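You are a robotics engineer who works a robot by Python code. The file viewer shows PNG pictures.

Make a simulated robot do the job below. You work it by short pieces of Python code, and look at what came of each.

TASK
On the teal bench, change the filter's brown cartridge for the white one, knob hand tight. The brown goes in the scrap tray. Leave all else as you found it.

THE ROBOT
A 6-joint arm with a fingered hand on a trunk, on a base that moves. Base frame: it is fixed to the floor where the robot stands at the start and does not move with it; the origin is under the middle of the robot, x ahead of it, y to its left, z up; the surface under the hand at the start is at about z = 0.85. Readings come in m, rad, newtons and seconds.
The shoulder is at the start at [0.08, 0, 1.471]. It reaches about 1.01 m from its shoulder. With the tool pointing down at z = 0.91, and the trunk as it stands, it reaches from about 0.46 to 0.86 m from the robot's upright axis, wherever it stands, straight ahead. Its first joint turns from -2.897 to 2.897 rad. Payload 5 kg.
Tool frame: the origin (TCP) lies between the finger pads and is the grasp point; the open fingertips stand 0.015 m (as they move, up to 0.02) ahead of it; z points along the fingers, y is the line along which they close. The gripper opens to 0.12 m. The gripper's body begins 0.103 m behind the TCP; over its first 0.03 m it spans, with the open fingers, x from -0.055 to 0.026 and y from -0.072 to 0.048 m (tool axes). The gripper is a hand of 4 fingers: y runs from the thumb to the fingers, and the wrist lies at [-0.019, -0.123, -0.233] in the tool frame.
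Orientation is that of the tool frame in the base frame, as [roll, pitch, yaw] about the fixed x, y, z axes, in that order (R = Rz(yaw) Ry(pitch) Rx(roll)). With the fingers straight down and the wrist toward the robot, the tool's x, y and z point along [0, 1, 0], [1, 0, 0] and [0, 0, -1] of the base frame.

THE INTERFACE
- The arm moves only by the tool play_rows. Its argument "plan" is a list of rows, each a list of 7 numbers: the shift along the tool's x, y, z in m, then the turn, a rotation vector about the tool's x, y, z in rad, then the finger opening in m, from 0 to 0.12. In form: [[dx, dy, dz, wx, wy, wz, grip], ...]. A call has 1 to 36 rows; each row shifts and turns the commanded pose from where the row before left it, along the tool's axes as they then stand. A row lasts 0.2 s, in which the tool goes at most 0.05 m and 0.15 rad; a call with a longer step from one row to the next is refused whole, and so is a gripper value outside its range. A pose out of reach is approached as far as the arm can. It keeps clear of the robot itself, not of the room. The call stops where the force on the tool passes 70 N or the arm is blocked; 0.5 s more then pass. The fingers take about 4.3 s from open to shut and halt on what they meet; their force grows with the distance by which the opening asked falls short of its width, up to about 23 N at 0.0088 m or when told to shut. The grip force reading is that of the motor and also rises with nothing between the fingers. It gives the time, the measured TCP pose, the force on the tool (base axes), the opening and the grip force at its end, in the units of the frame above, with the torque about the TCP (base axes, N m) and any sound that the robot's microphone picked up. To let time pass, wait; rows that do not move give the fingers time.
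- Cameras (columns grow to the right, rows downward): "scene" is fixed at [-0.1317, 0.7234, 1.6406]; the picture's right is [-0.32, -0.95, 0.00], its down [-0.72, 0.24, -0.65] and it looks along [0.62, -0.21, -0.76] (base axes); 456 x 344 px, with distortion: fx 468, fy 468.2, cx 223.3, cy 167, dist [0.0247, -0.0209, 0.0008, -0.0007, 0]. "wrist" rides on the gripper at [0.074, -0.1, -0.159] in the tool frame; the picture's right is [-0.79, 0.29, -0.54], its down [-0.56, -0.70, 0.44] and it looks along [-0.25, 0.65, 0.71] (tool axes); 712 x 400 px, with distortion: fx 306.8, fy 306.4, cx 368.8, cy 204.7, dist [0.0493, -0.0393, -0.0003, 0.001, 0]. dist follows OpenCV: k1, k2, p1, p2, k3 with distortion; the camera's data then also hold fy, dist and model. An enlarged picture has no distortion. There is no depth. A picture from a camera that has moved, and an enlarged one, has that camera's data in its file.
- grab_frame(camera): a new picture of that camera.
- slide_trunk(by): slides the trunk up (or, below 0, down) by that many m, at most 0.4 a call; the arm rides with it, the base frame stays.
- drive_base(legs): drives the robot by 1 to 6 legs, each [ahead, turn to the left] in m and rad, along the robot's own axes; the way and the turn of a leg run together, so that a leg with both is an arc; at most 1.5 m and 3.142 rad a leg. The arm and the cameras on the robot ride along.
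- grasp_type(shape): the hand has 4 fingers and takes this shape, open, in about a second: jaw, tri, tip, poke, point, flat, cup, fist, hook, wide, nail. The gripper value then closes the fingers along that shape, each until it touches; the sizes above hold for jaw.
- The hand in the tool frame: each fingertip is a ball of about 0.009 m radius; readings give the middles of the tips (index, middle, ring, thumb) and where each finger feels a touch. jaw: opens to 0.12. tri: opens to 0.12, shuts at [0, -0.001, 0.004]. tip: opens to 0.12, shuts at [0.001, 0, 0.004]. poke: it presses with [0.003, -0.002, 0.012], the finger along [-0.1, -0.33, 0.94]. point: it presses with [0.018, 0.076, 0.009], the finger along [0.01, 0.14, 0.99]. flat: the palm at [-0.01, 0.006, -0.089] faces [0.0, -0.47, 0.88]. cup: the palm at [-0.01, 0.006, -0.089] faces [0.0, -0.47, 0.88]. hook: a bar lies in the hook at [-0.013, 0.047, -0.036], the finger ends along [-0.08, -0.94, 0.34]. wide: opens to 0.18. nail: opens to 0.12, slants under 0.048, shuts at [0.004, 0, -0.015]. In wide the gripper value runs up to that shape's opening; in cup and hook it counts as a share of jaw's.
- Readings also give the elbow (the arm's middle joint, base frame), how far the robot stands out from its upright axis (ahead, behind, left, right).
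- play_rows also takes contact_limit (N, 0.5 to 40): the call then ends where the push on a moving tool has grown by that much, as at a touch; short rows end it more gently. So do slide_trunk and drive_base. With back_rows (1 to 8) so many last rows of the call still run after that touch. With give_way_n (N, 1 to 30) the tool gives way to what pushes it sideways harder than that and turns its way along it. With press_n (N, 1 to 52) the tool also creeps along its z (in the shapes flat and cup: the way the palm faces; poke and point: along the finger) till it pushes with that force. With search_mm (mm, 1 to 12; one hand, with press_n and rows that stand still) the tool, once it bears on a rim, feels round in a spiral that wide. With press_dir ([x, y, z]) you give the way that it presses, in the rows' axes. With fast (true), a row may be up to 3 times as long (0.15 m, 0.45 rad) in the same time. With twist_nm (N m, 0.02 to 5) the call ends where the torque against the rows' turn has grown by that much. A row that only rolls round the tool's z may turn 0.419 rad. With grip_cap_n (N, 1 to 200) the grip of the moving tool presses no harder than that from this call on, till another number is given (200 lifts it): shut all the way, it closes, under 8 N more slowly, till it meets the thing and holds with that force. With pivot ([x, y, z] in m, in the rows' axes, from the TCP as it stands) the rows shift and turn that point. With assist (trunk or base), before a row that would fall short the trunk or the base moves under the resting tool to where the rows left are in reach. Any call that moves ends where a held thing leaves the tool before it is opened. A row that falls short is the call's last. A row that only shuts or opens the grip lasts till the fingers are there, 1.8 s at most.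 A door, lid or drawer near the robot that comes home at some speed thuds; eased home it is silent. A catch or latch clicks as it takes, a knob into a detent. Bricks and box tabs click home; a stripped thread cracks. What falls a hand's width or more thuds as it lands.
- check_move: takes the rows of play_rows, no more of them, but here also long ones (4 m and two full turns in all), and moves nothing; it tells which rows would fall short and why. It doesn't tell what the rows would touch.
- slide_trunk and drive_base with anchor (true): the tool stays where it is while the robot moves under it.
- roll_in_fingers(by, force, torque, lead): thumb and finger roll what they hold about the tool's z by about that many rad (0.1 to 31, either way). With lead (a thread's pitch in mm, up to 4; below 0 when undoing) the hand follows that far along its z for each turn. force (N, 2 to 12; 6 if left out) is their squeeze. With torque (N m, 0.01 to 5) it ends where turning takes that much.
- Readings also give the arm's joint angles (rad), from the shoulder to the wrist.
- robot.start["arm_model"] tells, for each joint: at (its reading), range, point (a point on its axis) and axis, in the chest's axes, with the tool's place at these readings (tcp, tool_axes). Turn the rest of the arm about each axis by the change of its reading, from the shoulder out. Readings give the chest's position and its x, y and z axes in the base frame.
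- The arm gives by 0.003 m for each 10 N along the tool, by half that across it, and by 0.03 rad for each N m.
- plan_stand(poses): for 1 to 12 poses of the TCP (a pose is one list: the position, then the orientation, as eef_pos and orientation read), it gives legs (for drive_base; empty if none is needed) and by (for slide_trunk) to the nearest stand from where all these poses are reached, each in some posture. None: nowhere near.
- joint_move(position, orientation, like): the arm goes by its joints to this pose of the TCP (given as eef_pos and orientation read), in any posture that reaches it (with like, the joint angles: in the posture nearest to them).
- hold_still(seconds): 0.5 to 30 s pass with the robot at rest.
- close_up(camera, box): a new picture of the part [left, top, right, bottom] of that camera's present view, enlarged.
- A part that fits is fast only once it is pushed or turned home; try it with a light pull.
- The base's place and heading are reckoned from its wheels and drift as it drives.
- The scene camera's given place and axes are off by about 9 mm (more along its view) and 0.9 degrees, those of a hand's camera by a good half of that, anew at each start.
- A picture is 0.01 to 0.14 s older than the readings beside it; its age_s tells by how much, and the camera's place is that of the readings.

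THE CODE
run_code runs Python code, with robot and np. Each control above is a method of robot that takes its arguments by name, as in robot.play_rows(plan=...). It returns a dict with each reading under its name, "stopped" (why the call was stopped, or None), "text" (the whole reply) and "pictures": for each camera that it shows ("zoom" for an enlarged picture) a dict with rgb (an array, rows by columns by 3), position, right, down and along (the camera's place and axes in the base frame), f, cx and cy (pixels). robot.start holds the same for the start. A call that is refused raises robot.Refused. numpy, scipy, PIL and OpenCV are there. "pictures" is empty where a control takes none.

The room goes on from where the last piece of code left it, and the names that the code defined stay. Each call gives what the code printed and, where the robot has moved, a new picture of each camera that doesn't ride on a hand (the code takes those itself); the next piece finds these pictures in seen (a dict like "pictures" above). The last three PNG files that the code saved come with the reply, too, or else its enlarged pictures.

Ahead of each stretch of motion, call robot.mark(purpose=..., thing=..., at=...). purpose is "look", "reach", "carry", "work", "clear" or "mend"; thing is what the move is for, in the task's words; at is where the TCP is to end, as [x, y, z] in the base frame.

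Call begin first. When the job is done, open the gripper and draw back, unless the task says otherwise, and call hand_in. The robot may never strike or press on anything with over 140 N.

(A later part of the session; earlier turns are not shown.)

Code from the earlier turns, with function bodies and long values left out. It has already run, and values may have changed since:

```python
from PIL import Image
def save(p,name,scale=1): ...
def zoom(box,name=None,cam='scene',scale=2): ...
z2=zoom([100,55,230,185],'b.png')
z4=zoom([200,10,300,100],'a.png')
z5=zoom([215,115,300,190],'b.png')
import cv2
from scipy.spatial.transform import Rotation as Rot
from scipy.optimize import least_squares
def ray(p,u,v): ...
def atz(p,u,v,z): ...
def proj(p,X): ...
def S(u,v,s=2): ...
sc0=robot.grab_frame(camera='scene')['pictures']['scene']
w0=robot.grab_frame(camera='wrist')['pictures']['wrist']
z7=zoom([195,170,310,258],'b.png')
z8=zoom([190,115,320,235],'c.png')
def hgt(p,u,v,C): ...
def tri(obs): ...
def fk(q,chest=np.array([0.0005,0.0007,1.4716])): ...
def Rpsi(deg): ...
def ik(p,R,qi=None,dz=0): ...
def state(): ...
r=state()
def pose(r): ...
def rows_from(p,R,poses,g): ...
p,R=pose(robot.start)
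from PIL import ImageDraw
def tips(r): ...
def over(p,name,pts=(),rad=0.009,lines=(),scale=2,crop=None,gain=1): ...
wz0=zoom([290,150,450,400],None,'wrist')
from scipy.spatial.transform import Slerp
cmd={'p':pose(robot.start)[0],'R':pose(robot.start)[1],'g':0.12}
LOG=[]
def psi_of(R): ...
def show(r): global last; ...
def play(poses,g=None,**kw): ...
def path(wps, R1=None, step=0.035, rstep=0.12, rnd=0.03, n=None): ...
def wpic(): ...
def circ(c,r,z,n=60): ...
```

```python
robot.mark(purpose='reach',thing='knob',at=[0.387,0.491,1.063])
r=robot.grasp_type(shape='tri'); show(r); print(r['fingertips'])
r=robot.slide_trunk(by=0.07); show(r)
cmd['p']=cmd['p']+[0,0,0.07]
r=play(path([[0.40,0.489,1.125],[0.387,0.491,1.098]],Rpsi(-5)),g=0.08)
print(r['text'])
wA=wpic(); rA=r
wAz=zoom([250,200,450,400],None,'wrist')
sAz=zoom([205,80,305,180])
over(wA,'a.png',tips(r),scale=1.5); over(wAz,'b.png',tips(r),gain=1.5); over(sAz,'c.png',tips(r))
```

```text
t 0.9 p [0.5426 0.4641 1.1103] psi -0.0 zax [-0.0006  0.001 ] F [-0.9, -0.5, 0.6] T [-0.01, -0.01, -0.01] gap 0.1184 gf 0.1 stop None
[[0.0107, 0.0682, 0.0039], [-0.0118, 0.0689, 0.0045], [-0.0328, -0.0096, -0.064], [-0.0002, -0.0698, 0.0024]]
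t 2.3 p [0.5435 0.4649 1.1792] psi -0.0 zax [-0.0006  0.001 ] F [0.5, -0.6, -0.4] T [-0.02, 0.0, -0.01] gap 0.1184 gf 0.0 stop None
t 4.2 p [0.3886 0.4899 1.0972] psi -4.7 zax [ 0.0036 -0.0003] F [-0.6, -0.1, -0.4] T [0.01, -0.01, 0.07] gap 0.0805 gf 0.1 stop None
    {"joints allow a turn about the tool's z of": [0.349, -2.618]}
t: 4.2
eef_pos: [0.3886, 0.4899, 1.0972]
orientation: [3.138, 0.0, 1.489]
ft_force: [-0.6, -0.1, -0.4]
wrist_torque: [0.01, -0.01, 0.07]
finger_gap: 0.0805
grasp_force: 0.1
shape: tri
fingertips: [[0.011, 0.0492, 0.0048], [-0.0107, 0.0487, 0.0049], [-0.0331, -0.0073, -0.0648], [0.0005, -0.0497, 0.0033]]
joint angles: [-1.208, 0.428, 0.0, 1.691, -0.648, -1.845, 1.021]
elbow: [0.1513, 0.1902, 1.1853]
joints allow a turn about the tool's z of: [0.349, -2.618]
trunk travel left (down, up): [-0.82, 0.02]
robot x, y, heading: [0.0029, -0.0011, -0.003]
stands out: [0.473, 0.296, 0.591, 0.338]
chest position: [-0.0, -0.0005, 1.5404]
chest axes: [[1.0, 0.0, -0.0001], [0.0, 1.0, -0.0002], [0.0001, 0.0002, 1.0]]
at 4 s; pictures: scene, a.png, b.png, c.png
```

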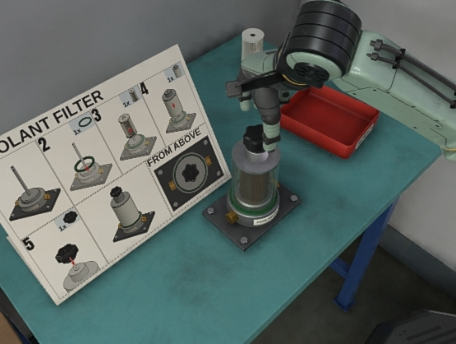

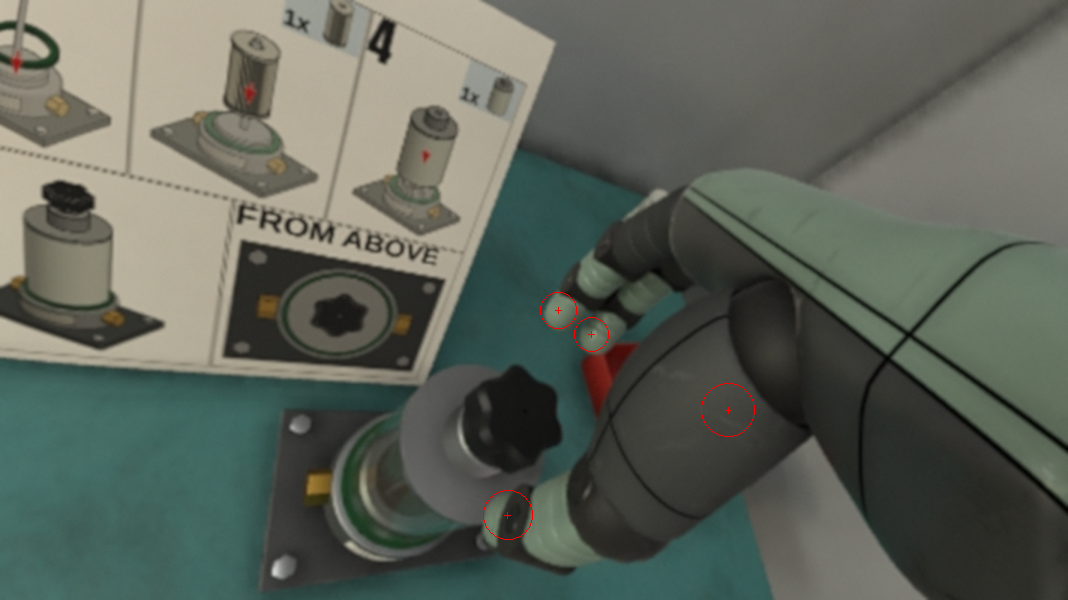

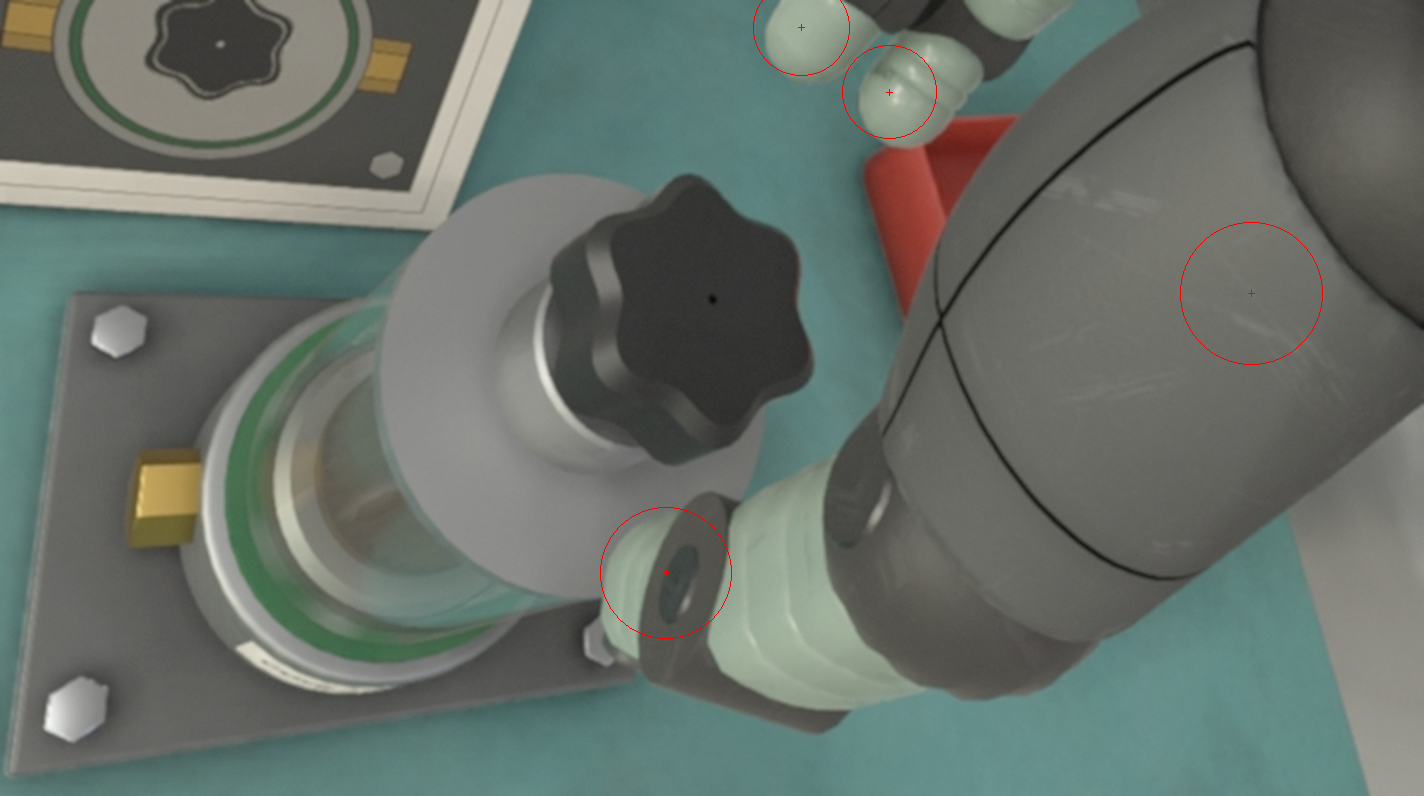

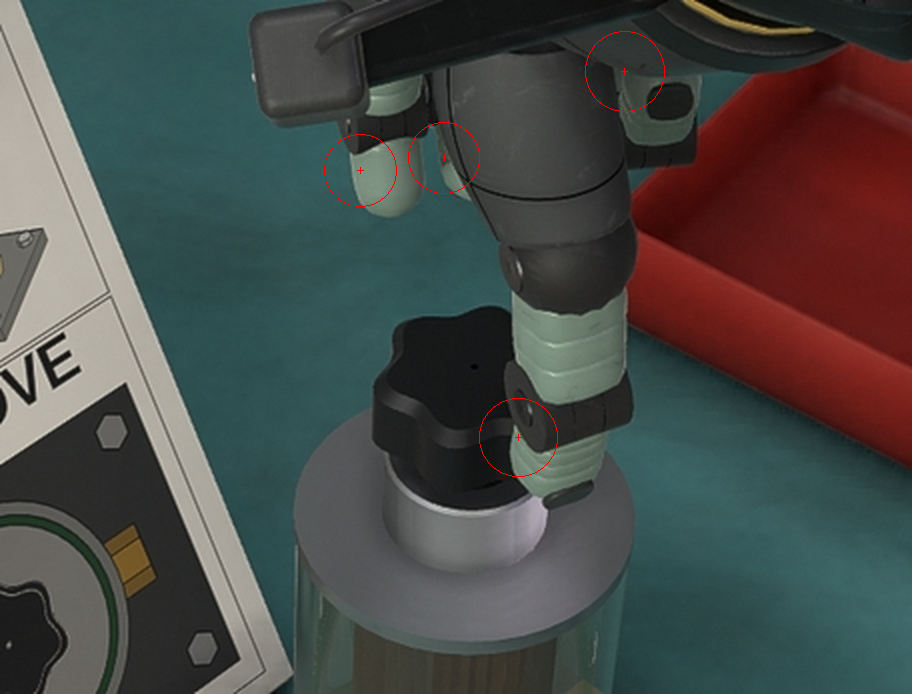

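```python
def corr(p,x):
    # x: rotation (about the camera's own axes), shift (camera axes)
    A=np.stack([p['right'],p['down'],p['along']],1); U,_,Vt=np.linalg.svd(A); A=U@Vt
    B=A@Rot.from_rotvec(x[:3]).as_matrix(); q=dict(p)
    q['position']=np.array(p['position'])+A@x[3:]; q['right'],q['down'],q['along']=B.T; return q
def is_scene(p): return abs(p['position'][2]-1.6406)<1e-3 and p['position'][0]<0
OBS={
'dot':[(z5,S(457.5,165),1),(wAz,S(712.5,299),1)],
'pc1':[(z7,S(58,333),2),(wAz,S(73,295),2)],
'pc2':[(z7,S(386,628),2),(wAz,S(11,772),2)],
'b1':[(z7,S(124,318),1),(wAz,S(121,331),1.5)],
'b2':[(z7,S(387,550),1),(wAz,S(78,709),1.5)],
'ctr':[(sc0,S(531,132,3),.6),(w0,S(438,158,1.5),1),(wA,S(555,42,1.5),1)],
'cbr':[(z7,S(290,55),1.5),(wz0,S(160,697),1.5)],
'cdot':[(z8,S(84,335),1),(wAz,S(220,44),1),(w0,S(153,488,1.5),1)],
'chex':[(z8,S(245,338),1),(wAz,S(387,165),1),(wz0,S(83,649),1)],
'c4':[(z2,S(469,194),1),(wz0,S(97,53),1),(wA,S(435,111,1.5),1)],
}
KNOWN=[(z4,S(269,232),tips(robot.start)[0],3),(z4,S(502,555),tips(robot.start)[3],4),(sAz,S(388,183),tips(rA)[0],3),(sAz,S(555,452),tips(rA)[3],4),
(wAz,S(808,33),tips(rA)[0],3),(wAz,S(903,101),tips(rA)[1],3),(wz0,S(762,140),tips(robot.start)[0],2),(wAz,S(668,585),tips(rA)[3],6)]
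XC=np.zeros(12)
def cc(p,x=None):
    x=XC if x is None else x
    return corr(p,x[:6] if is_scene(p) else x[6:12])
def ba():
    global XC
    names=list(OBS); X0=np.concatenate([tri([ray(cc(p),*uv) for p,uv,_ in OBS[n]])[0] for n in names])
    def f(x):
        res=[x[:3]/0.009,x[3:6]/np.array([.005,.005,.008]),x[6:9]/0.005,x[9:12]/0.003]
        for i,n in enumerate(names):
            X=x[12+3*i:15+3*i]
            for p,uv,s in OBS[n]: res.append((proj(cc(p,x),X)[0]-uv)/s)
        for p,uv,X,s in KNOWN: res.append((proj(cc(p,x),X)[0]-uv)/s)
        return np.concatenate(res)
    s=least_squares(f,np.r_[XC,X0],x_scale=0.005); XC=s.x[:12]
    cov=np.linalg.inv(s.jac.T@s.jac); sd=np.sqrt(np.diag(cov))
    print('cams',XC,'rms',np.sqrt(np.mean(s.fun**2)),'max',np.abs(s.fun).max())
    out={}
    for i,n in enumerate(names): out[n]=s.x[12+3*i:15+3*i]; print(n,out[n],sd[12+3*i:15+3*i])
    return out
PTS=ba()
zw=zoom([225,20,285,80],'a.png')
C=PTS['dot']
L=[circ(C,0.026,C[2]-0.003),circ(C,0.026,C[2]-0.02),circ(C,0.021,C[2]-0.03),circ(C,0.021,C[2]-0.052),circ(C,0.044,C[2]-0.052)]
over(cc(wAz),'b.png',lines=L,gain=1.6); over(cc(z5),'c.png',lines=L,gain=1.6)
```

```text
cams [ 0.003  -0.0031  0.0021 -0.0035 -0.0021  0.0156 -0.0014 -0.0049 -0.0025 -0.0003 -0.0013  0.0002] rms 0.5217684973090906 max 1.9476169522073925
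dot [0.3926 0.4903 1.0693] [0.0023 0.0015 0.0033]
pc1 [0.4112 0.5911 0.8598] [0.0026 0.0015 0.0047]
pc2 [0.304  0.542  0.8591] [0.0018 0.0016 0.0039]
b1 [0.4057 0.575  0.8662] [0.0022 0.0014 0.0037]
b2 [0.3196 0.536  0.8671] [0.0018 0.0014 0.0034]
ctr [0.6174 0.5665 1.1157] [0.003  0.0009 0.0025]
cbr [0.4814 0.5036 0.8559] [0.0019 0.0015 0.0029]
cdot [0.4756 0.5936 0.911 ] [0.0017 0.0012 0.0023]
chex [0.482  0.5327 0.8784] [0.0018 0.0013 0.0023]
c4 [0.562  0.6053 1.0559] [0.0017 0.0009 0.0021]
at 4 s; pictures: a.png, b.png, c.png
```

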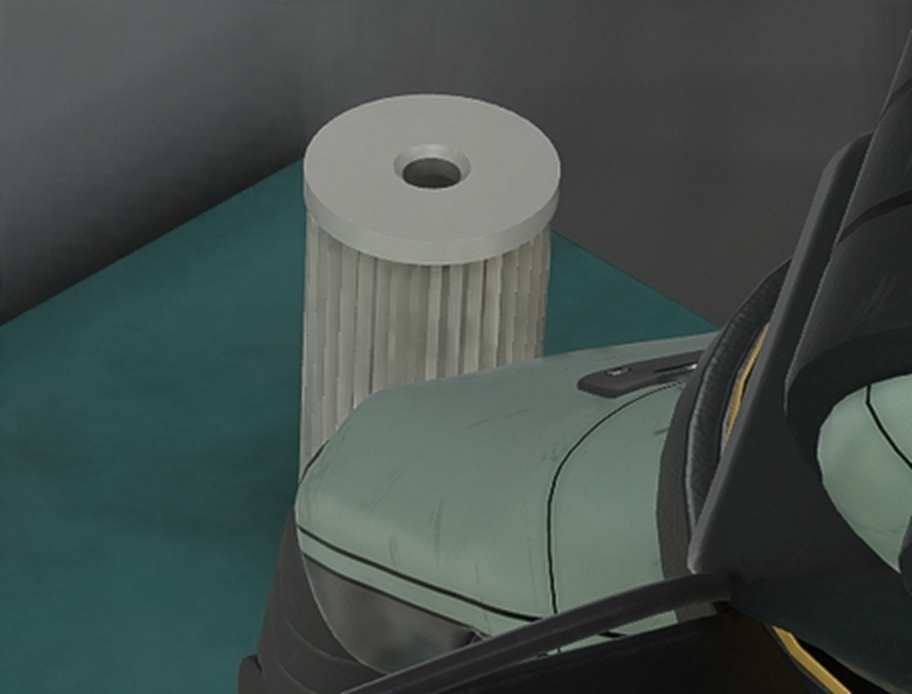

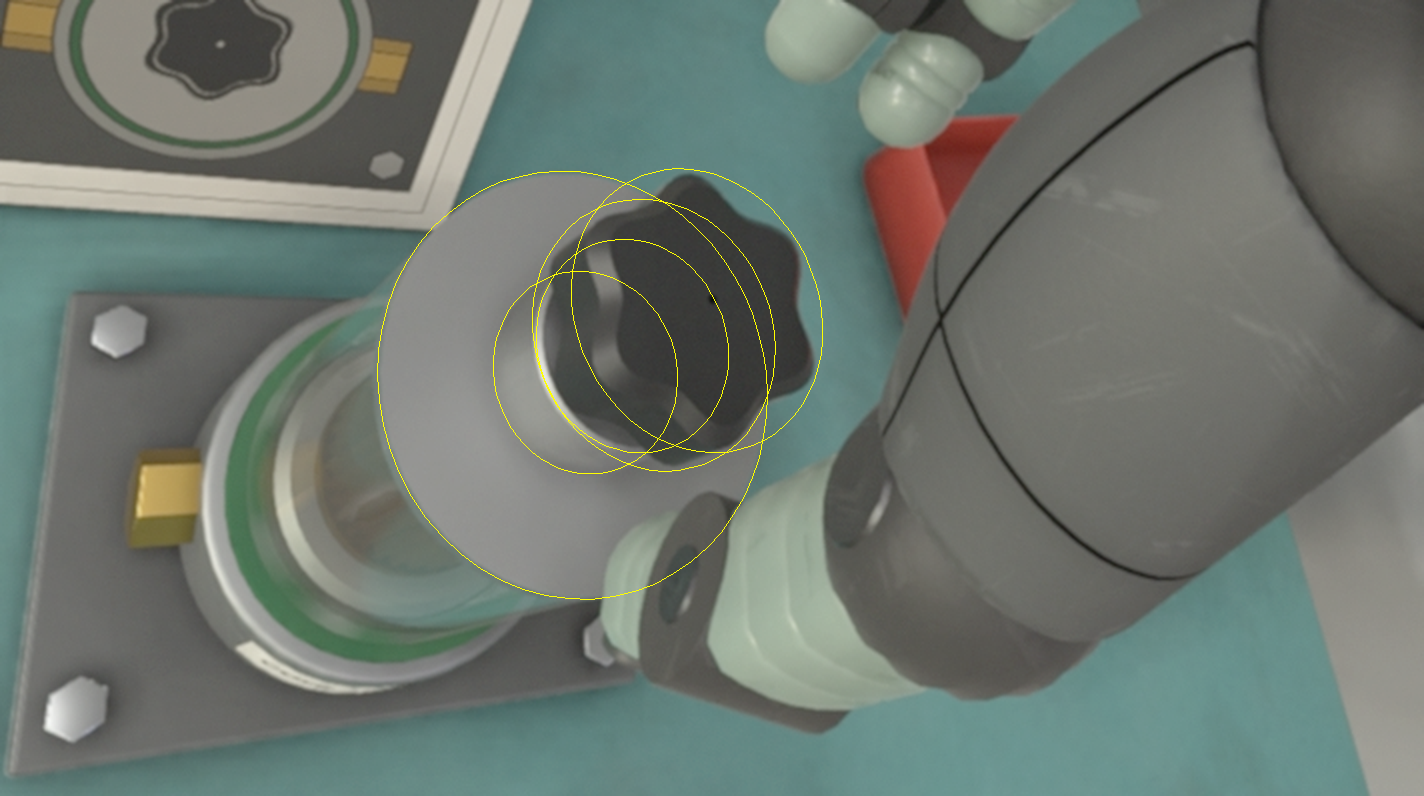

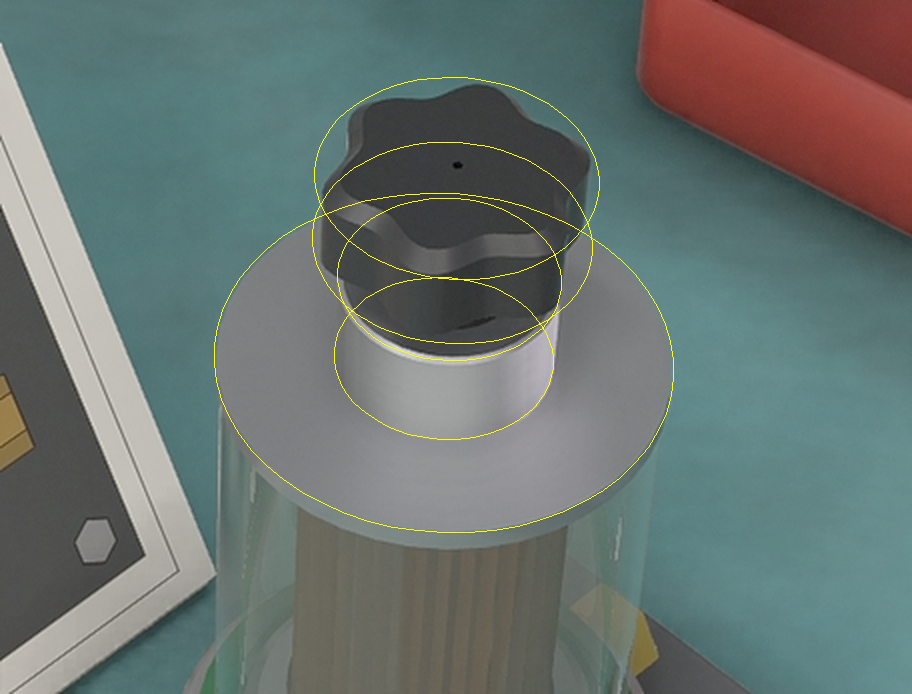

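```python
robot.mark(purpose='reach',thing='knob',at=[0.392,0.4905,1.063])
ps=path([[0.3912,0.491,1.08],[0.3912,0.491,1.0635]],step=0.012)
r=play(ps,g=np.linspace(0.076,0.062,len(ps)))
rB=r; wBz=zoom([290,190,450,350],None,'wrist')
over(cc(wBz),'a.png',tips(r),lines=L,gain=1.6)
r=play([(cmd['p'],cmd['R'])]*2,g=0.03,grip_cap_n=10); print(r['text'])
rC=r; wCz=zoom([290,190,450,350],None,'wrist'); sCz=zoom([215,105,300,180])
over(cc(wCz),'b.png',tips(r),lines=L,gain=1.6);over(cc(sCz),'c.png',tips(r),lines=L,gain=1.6)
```

```text
t 5.5 p [0.3925 0.4908 1.065 ] psi -4.7 zax [ 0.0016 -0.0001] F [0.2, -0.9, 0.1] T [0.04, -0.01, -0.01] gap 0.059 gf 0.0 stop None
    {"joints allow a turn about the tool's z of": [0.524, -2.967]}
t 7.0 p [0.3925 0.4908 1.0631] psi -4.7 zax [ 0.0016 -0.0001] F [-1.7, 0.0, 1.2] T [0.0, 0.02, 0.0] gap 0.0412 gf 9.7 stop None
    {'mean force': [-1.0, -0.14, 0.0], 'touch': [[0.0097, 0.0227, 0.005], [-0.0089, 0.0217, 0.0036], None, [0.0013, -0.0241, 0.0029]], "joints allow a turn about the tool's z of": [0.524, -2.967]}
t: 7.0
eef_pos: [0.3925, 0.4908, 1.0631]
orientation: [3.14, 0.0, 1.489]
ft_force: [-1.7, 0.0, 1.2]
mean force: [-1.0, -0.14, 0.0]
wrist_torque: [0.0, 0.02, 0.0]
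finger_gap: 0.0412
grasp_force: 9.7
shape: tri
fingertips: [[0.011, 0.0291, 0.0053], [-0.0114, 0.0287, 0.0038], [-0.0327, -0.0071, -0.0735], [0.0003, -0.0309, 0.0024]]
touch: [[0.0097, 0.0227, 0.005], [-0.0089, 0.0217, 0.0036], -, [0.0013, -0.0241, 0.0029]]
joint angles: [-1.199, 0.401, 0.0, 1.628, -0.632, -1.772, 1.068]
elbow: [0.1504, 0.1811, 1.1807]
joints allow a turn about the tool's z of: [0.524, -2.967]
trunk travel left (down, up): [-0.82, 0.02]
robot x, y, heading: [0.0029, -0.0011, -0.003]
stands out: [0.465, 0.296, 0.592, 0.338]
chest position: [-0.0004, -0.0005, 1.5404]
chest axes: [[1.0, 0.0001, 0.0002], [-0.0001, 1.0, -0.0002], [-0.0002, 0.0002, 1.0]]
at 7 s; pictures: scene, a.png, b.png, c.png
```

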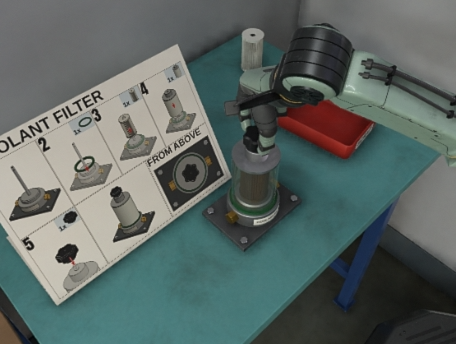

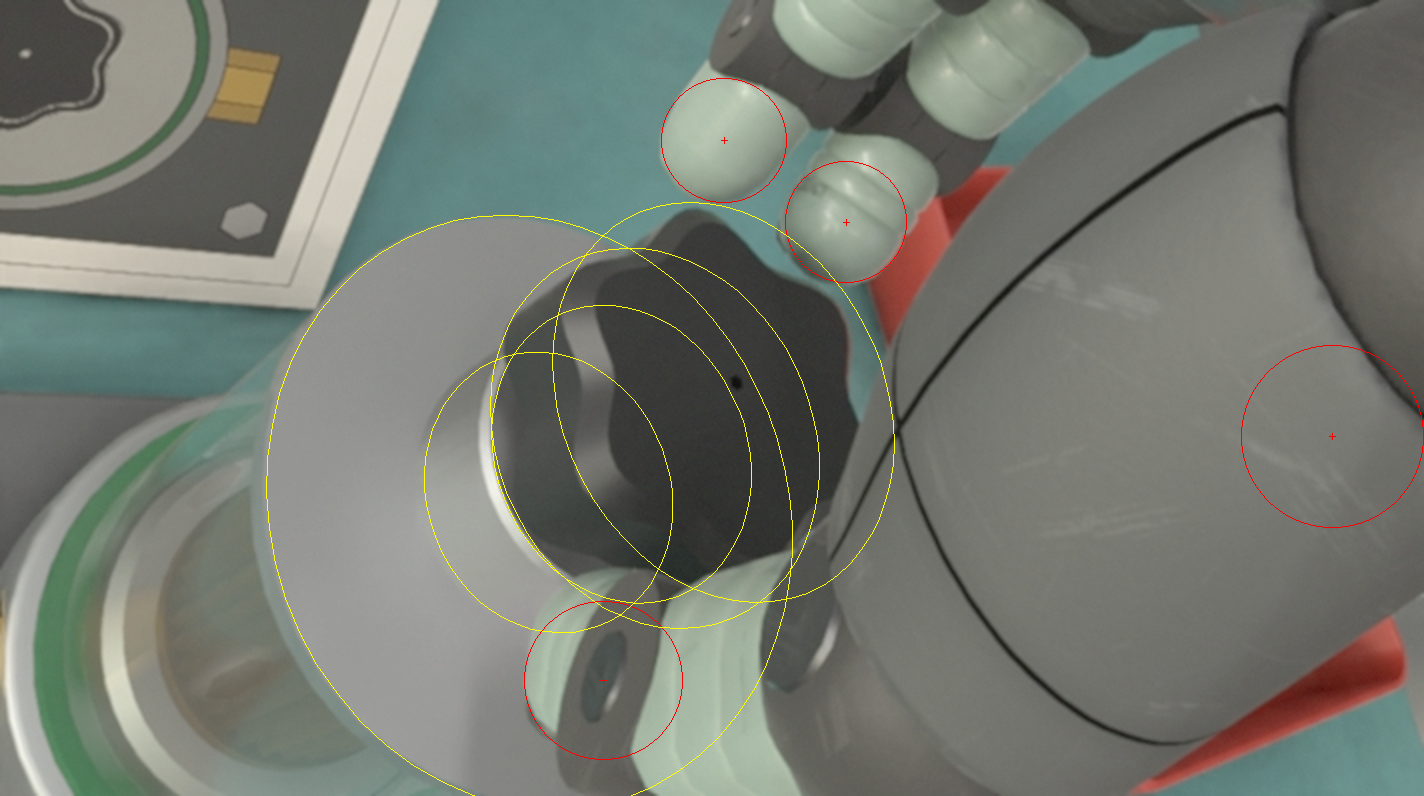

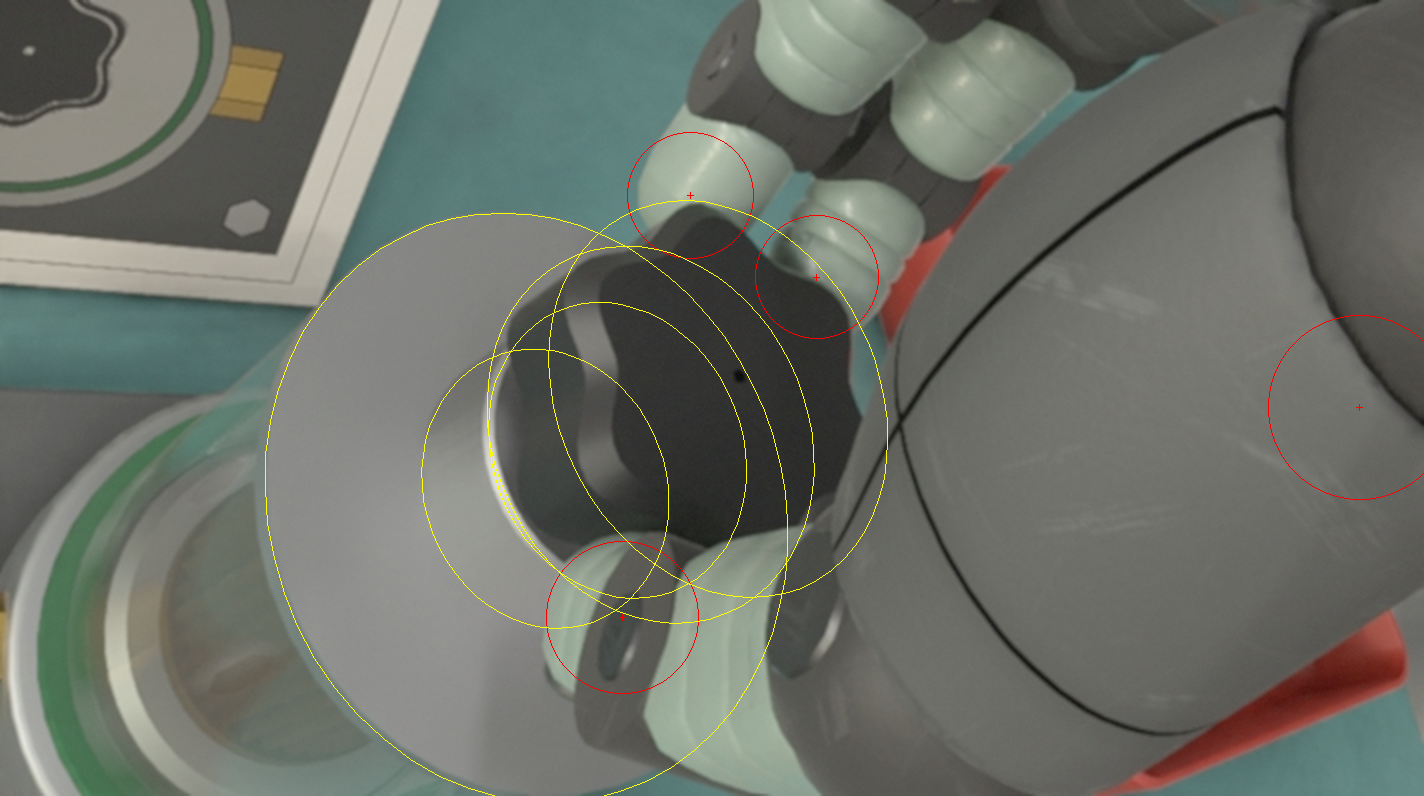

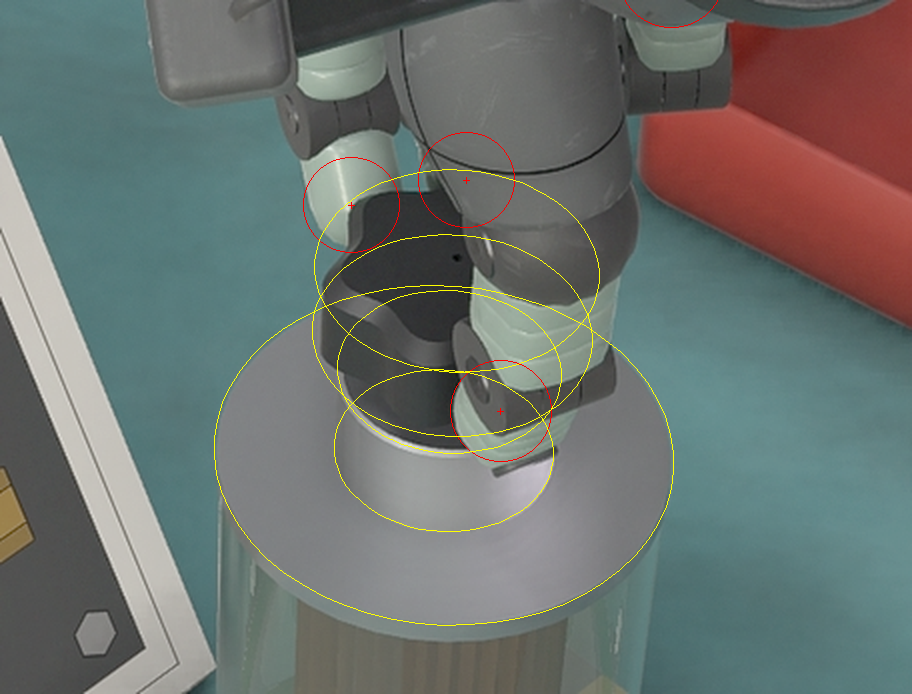

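```python
robot.mark(purpose='work',thing='knob',at=[0.392,0.4905,1.063])
K=cmd['p'].copy()
r=play([(K,Rpsi(a)) for a in (-5,-2,2,6)],g=0.028,grip_cap_n=200,twist_nm=1.5); print(r['fingertips'])
p1=zoom([215,105,300,180]); over(cc(p1),'a.png',tips(r),gain=1.6)
p2=zoom([290,190,450,350],None,'wrist'); over(cc(p2),'b.png',tips(r),gain=1.6)
```

```text
t 8.3 p [0.3925 0.4905 1.0634] psi 5.7 zax [ 0.004  -0.0036] F [0.0, -1.1, 0.6] T [-0.01, 0.01, -0.04] gap 0.0383 gf 19.8 stop None
    {'touch': [[0.0101, 0.0228, 0.0049], [-0.0112, 0.0223, 0.0039], None, [0.0014, -0.0229, 0.004]], "joints allow a turn about the tool's z of": [0.698, -2.793]}
[[0.011, 0.0291, 0.0053], [-0.0121, 0.028, 0.0044], [-0.0332, -0.0048, -0.0779], [0.0012, -0.0302, 0.0032]]
at 8 s; pictures: scene, a.png, b.png
```

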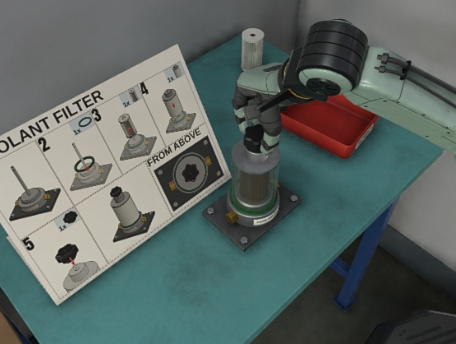

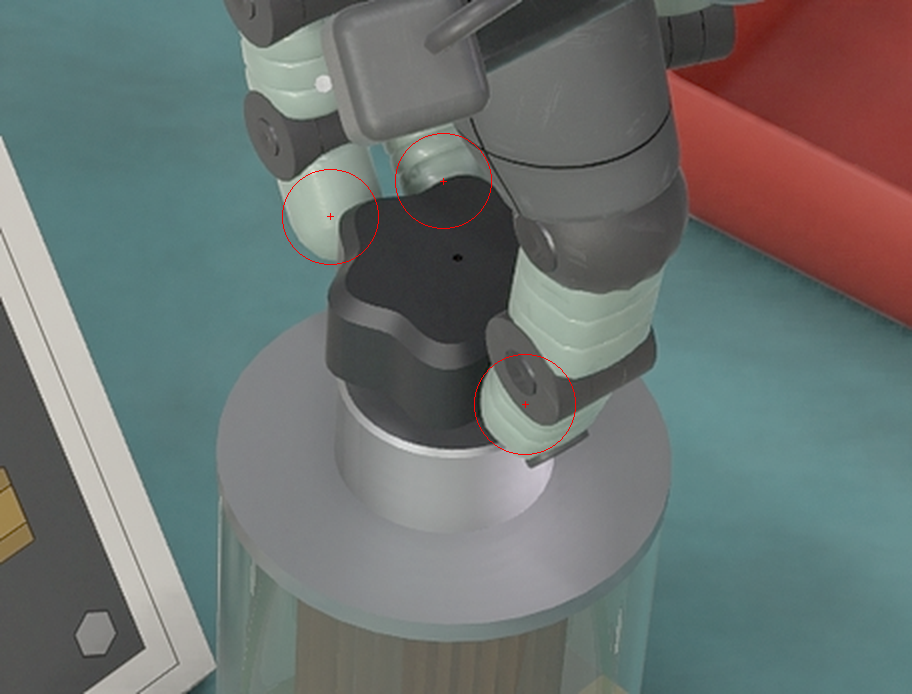

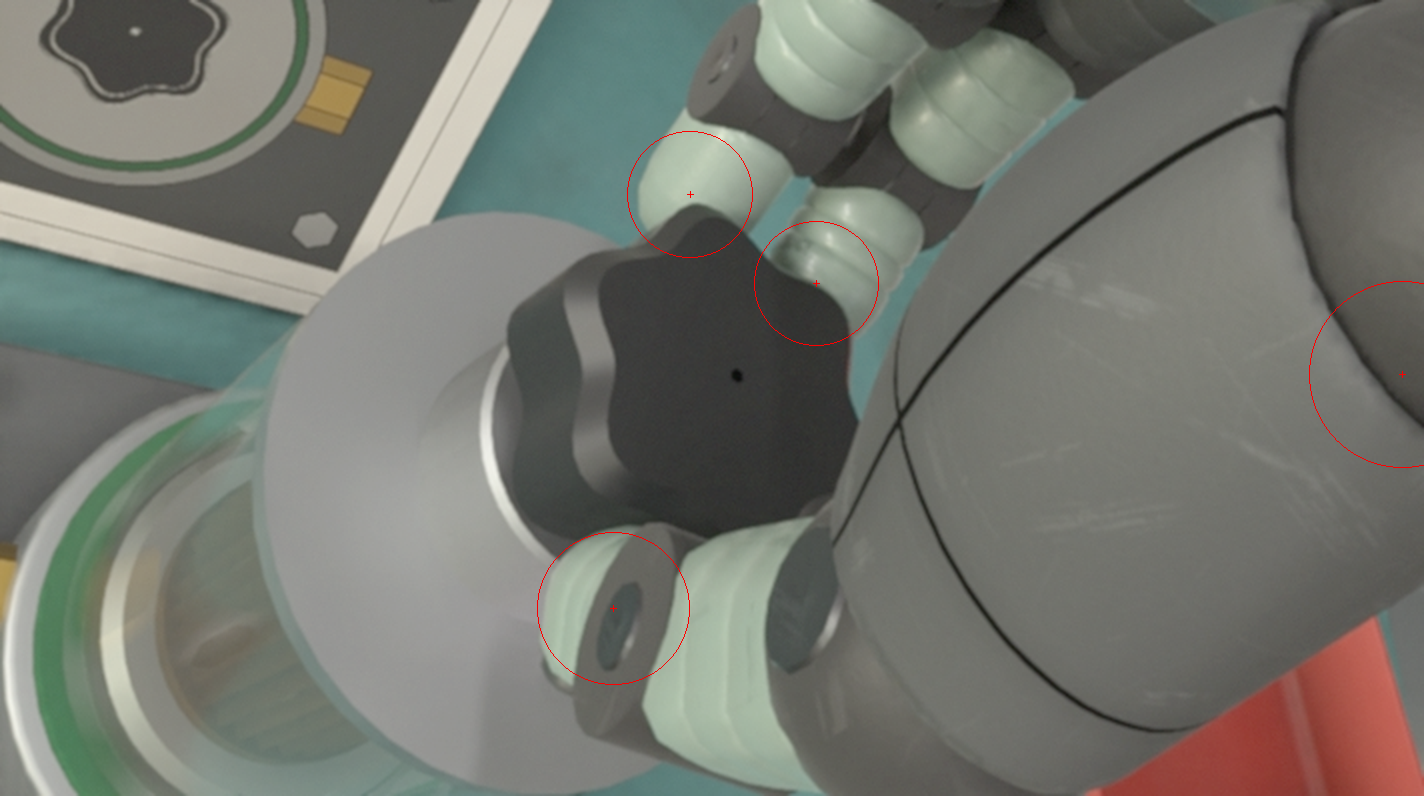

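```python
def turn(a0,a1,dz=0,n=None,dxy=(0,0)):
    n=n or max(2,int(np.ceil(abs(a1-a0)/18)))
    t=np.arange(1,n+1)/n; u=0.5*t+0.5*(3*t*t-2*t**3)
    return [(cmd['p']+np.array([dxy[0],dxy[1],dz])*ui,Rpsi(a0+(a1-a0)*ui)) for ui in u]
try:
    r=play(turn(6,150,0.0006),grip_cap_n=12)
except robot.Refused as e:
    print('refused',e)
    r=play(turn(6,150,0),grip_cap_n=12)
print(r['fingertips'],r['joint angles'])
def finddot(p,X,w=14):
    u,v=proj(cc(p),X)[0]; a=cv2.GaussianBlur(np.asarray(p['rgb']).astype(np.float32).mean(2),(0,0),1.2)
    u0,v0=int(u)-w,int(v)-w; sub=a[v0:v0+2*w+1,u0:u0+2*w+1]; m=np.median(sub); d=np.clip(m-sub-(m-sub.min())*0.5,0,None)
    yy,xx=np.mgrid[:d.shape[0],:d.shape[1]]; return (u0+(d*xx).sum()/d.sum(),v0+(d*yy).sum()/d.sum())
p3=zoom([215,105,300,180]); over(cc(p3),'a.png',tips(r),gain=1.6)
p4=zoom([290,190,450,350],None,'wrist'); over(cc(p4),'b.png',tips(r),gain=1.6)
wD=wpic(); rD=r; save(wD,'c.png',2)
for p in (sCz,p1,p3): uv=finddot(p,C); print(uv,hgt(cc(p),*uv,C))
for p in (wBz,wCz,p2,p4): uv=finddot(p,C); print(uv,atz(cc(p),*uv,C[2]))
```

```text
t 10.6 p [0.3922 0.4917 1.064 ] psi 150.1 zax [-0.0021  0.0035] F [4.1, 1.2, 0.2] T [0.0, -0.03, -0.04] gap 0.0403 gf 12.1 stop None
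    {'touch': [[0.0087, 0.0218, 0.0041], [-0.0098, 0.0215, 0.004], None, [0.0012, -0.0251, 0.0024]], "joints allow a turn about the tool's z of": [3.142, -0.175]}
[[0.0109, 0.0283, 0.0043], [-0.0121, 0.028, 0.0044], [-0.0332, -0.0048, -0.0779], [0.0005, -0.0314, 0.0032]] [-0.805, 0.661, 0.0, 1.185, 0.679, -1.934, -1.595]
(np.float64(228.0678406628672), np.float64(128.42356390585562)) [0.3927 0.4905 1.0692]
(np.float64(228.34413745570876), np.float64(128.41268867500588)) [0.3926 0.4904 1.0692]
(np.float64(218.6633382684587), np.float64(127.91876765299398)) [0.3941 0.4936 1.0692]
(np.float64(367.767382382424), np.float64(190.9132325142632)) [0.3921 0.4919 1.0693]
(np.float64(369.1822862064077), np.float64(187.70531871446363)) [0.3931 0.4908 1.0693]
(np.float64(368.0331513225117), np.float64(187.43661239110327)) [0.393  0.4907 1.0693]
(np.float64(370.12981260133034), np.float64(190.5331986528285)) [0.3905 0.4899 1.0693]
at 11 s; pictures: scene, a.png, b.png, c.png
```

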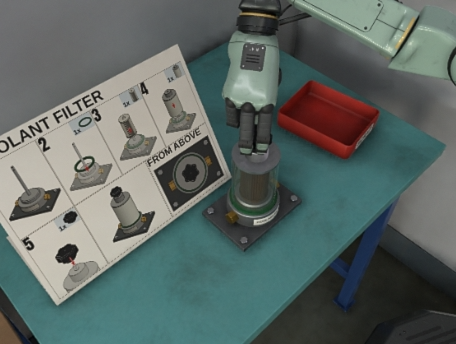

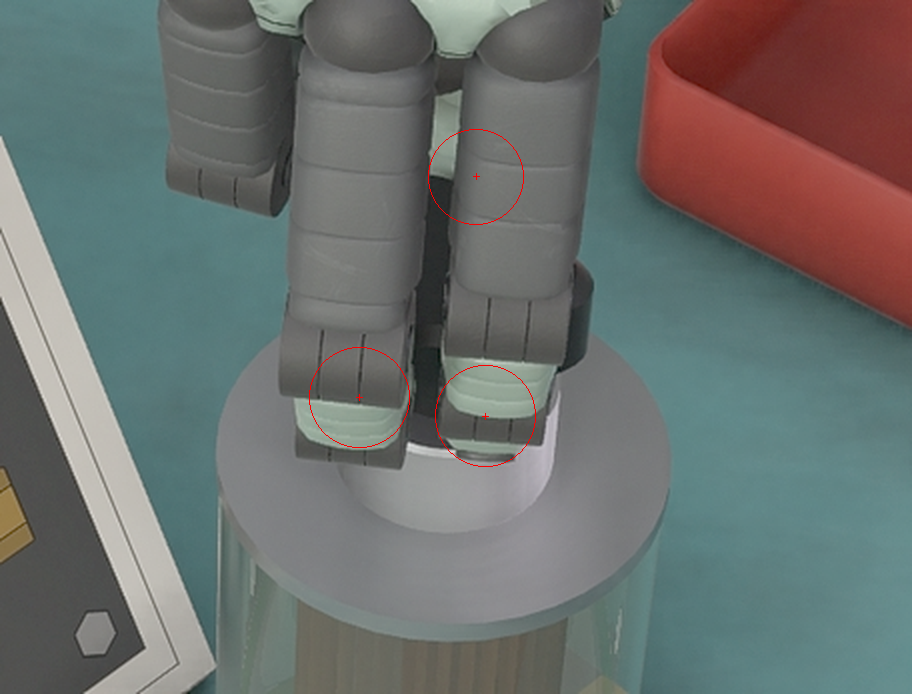

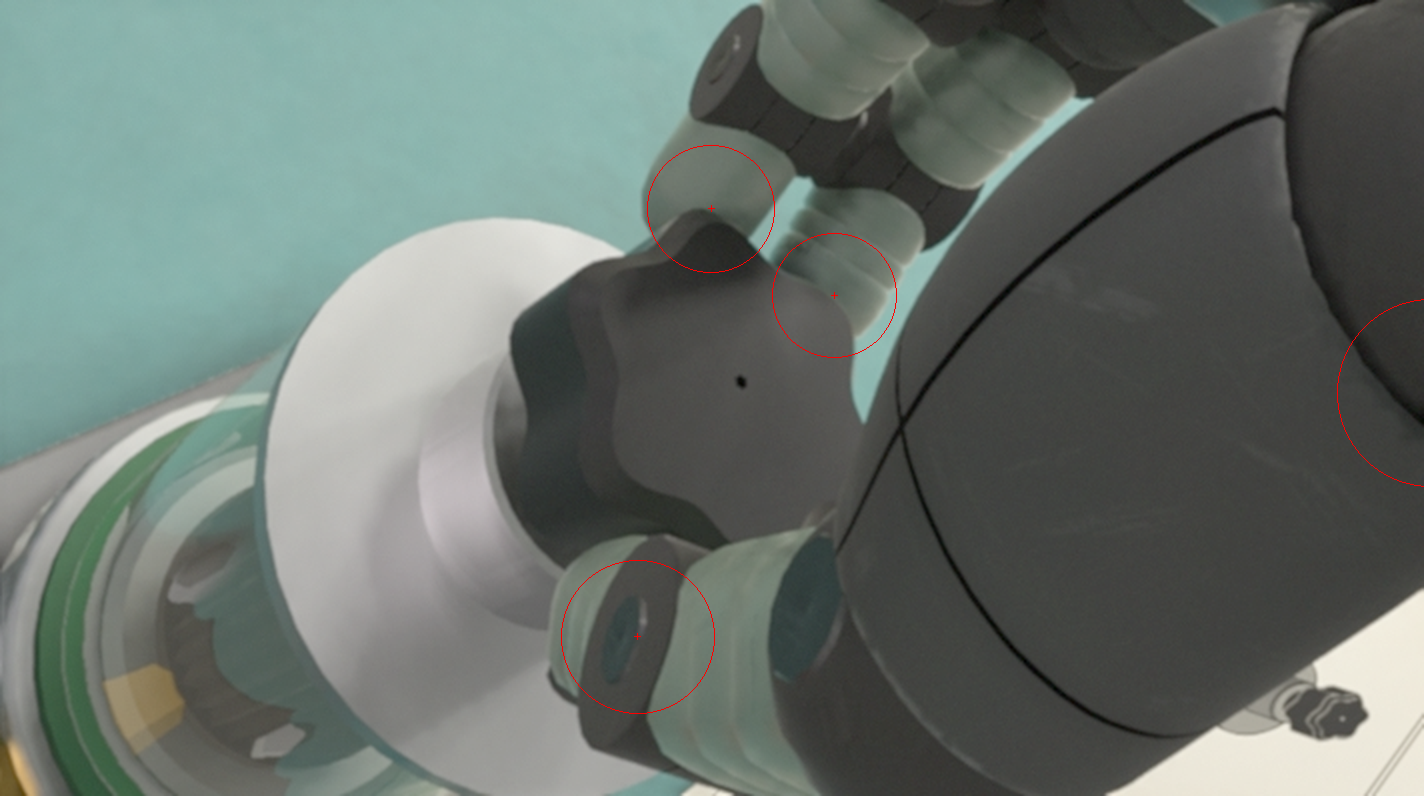

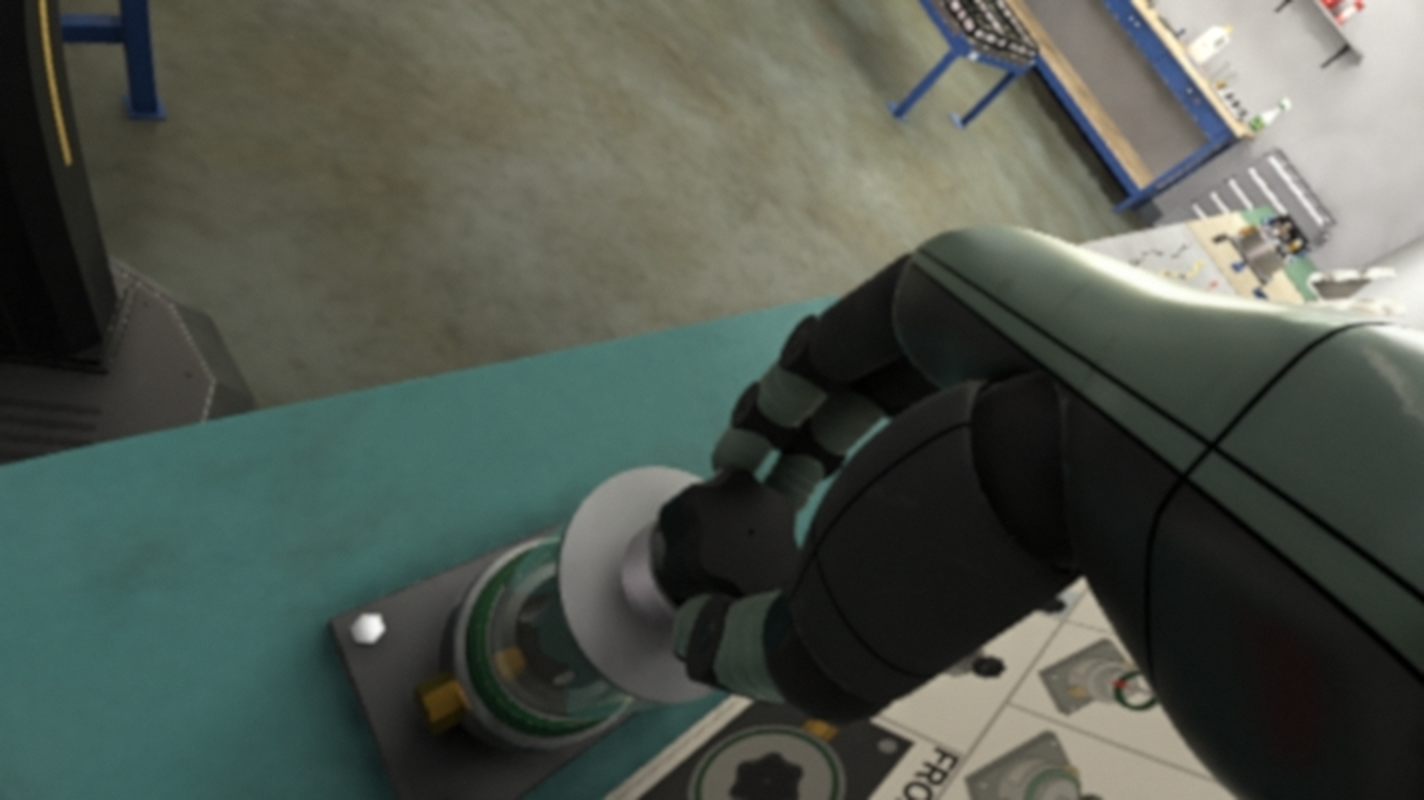

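```python
zw2=zoom([225,20,285,80])
def regrip(a0,a1,dz=0,dxy=(0,0),cap=12):
    back=turn(a0,a1,dz,dxy=dxy)
    ps=[(cmd['p'],cmd['R'])]+back+[back[-1]]
    g=[0.06]*(1+len(back))+[0.03]
    return play(ps,g=g,grip_cap_n=cap)
r=regrip(150,-30); print(r['fingertips'],r['joint angles'])
p5=zoom([215,105,300,180]); over(cc(p5),'a.png',tips(r),gain=1.6)
p6=zoom([290,190,450,350],None,'wrist'); over(cc(p6),'b.png',tips(r),gain=1.6)
uv=finddot(p5,C); print(uv,hgt(cc(p5),*uv,C))
uv=finddot(p6,C); print(uv,atz(cc(p6),*uv,C[2]))
```

```text
t 15.8 p [0.3919 0.4912 1.0651] psi -30.0 zax [ 0.0031 -0.0018] F [-1.8, 0.4, 0.8] T [-0.02, -0.04, -0.04] gap 0.0405 gf 12.1 stop None
    {'touch': [[0.0103, 0.0222, 0.0044], [-0.0085, 0.0219, 0.0045], None, [0.0009, -0.0234, 0.0026]], "joints allow a turn about the tool's z of": [0.0, -3.316]}
[[0.0107, 0.0293, 0.0054], [-0.0111, 0.0286, 0.0037], [-0.0336, -0.0085, -0.0709], [0.0005, -0.0314, 0.0032]] [-1.222, 0.532, 0.0, 1.412, -0.702, -1.969, 1.471]
(np.float64(239.45850443584308), np.float64(119.47840615461362)) [0.3911 0.4869 1.0742]
(np.float64(371.96618106533435), np.float64(187.78898016935815)) [0.3943 0.4888 1.0693]
at 16 s; pictures: scene, a.png, b.png
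```

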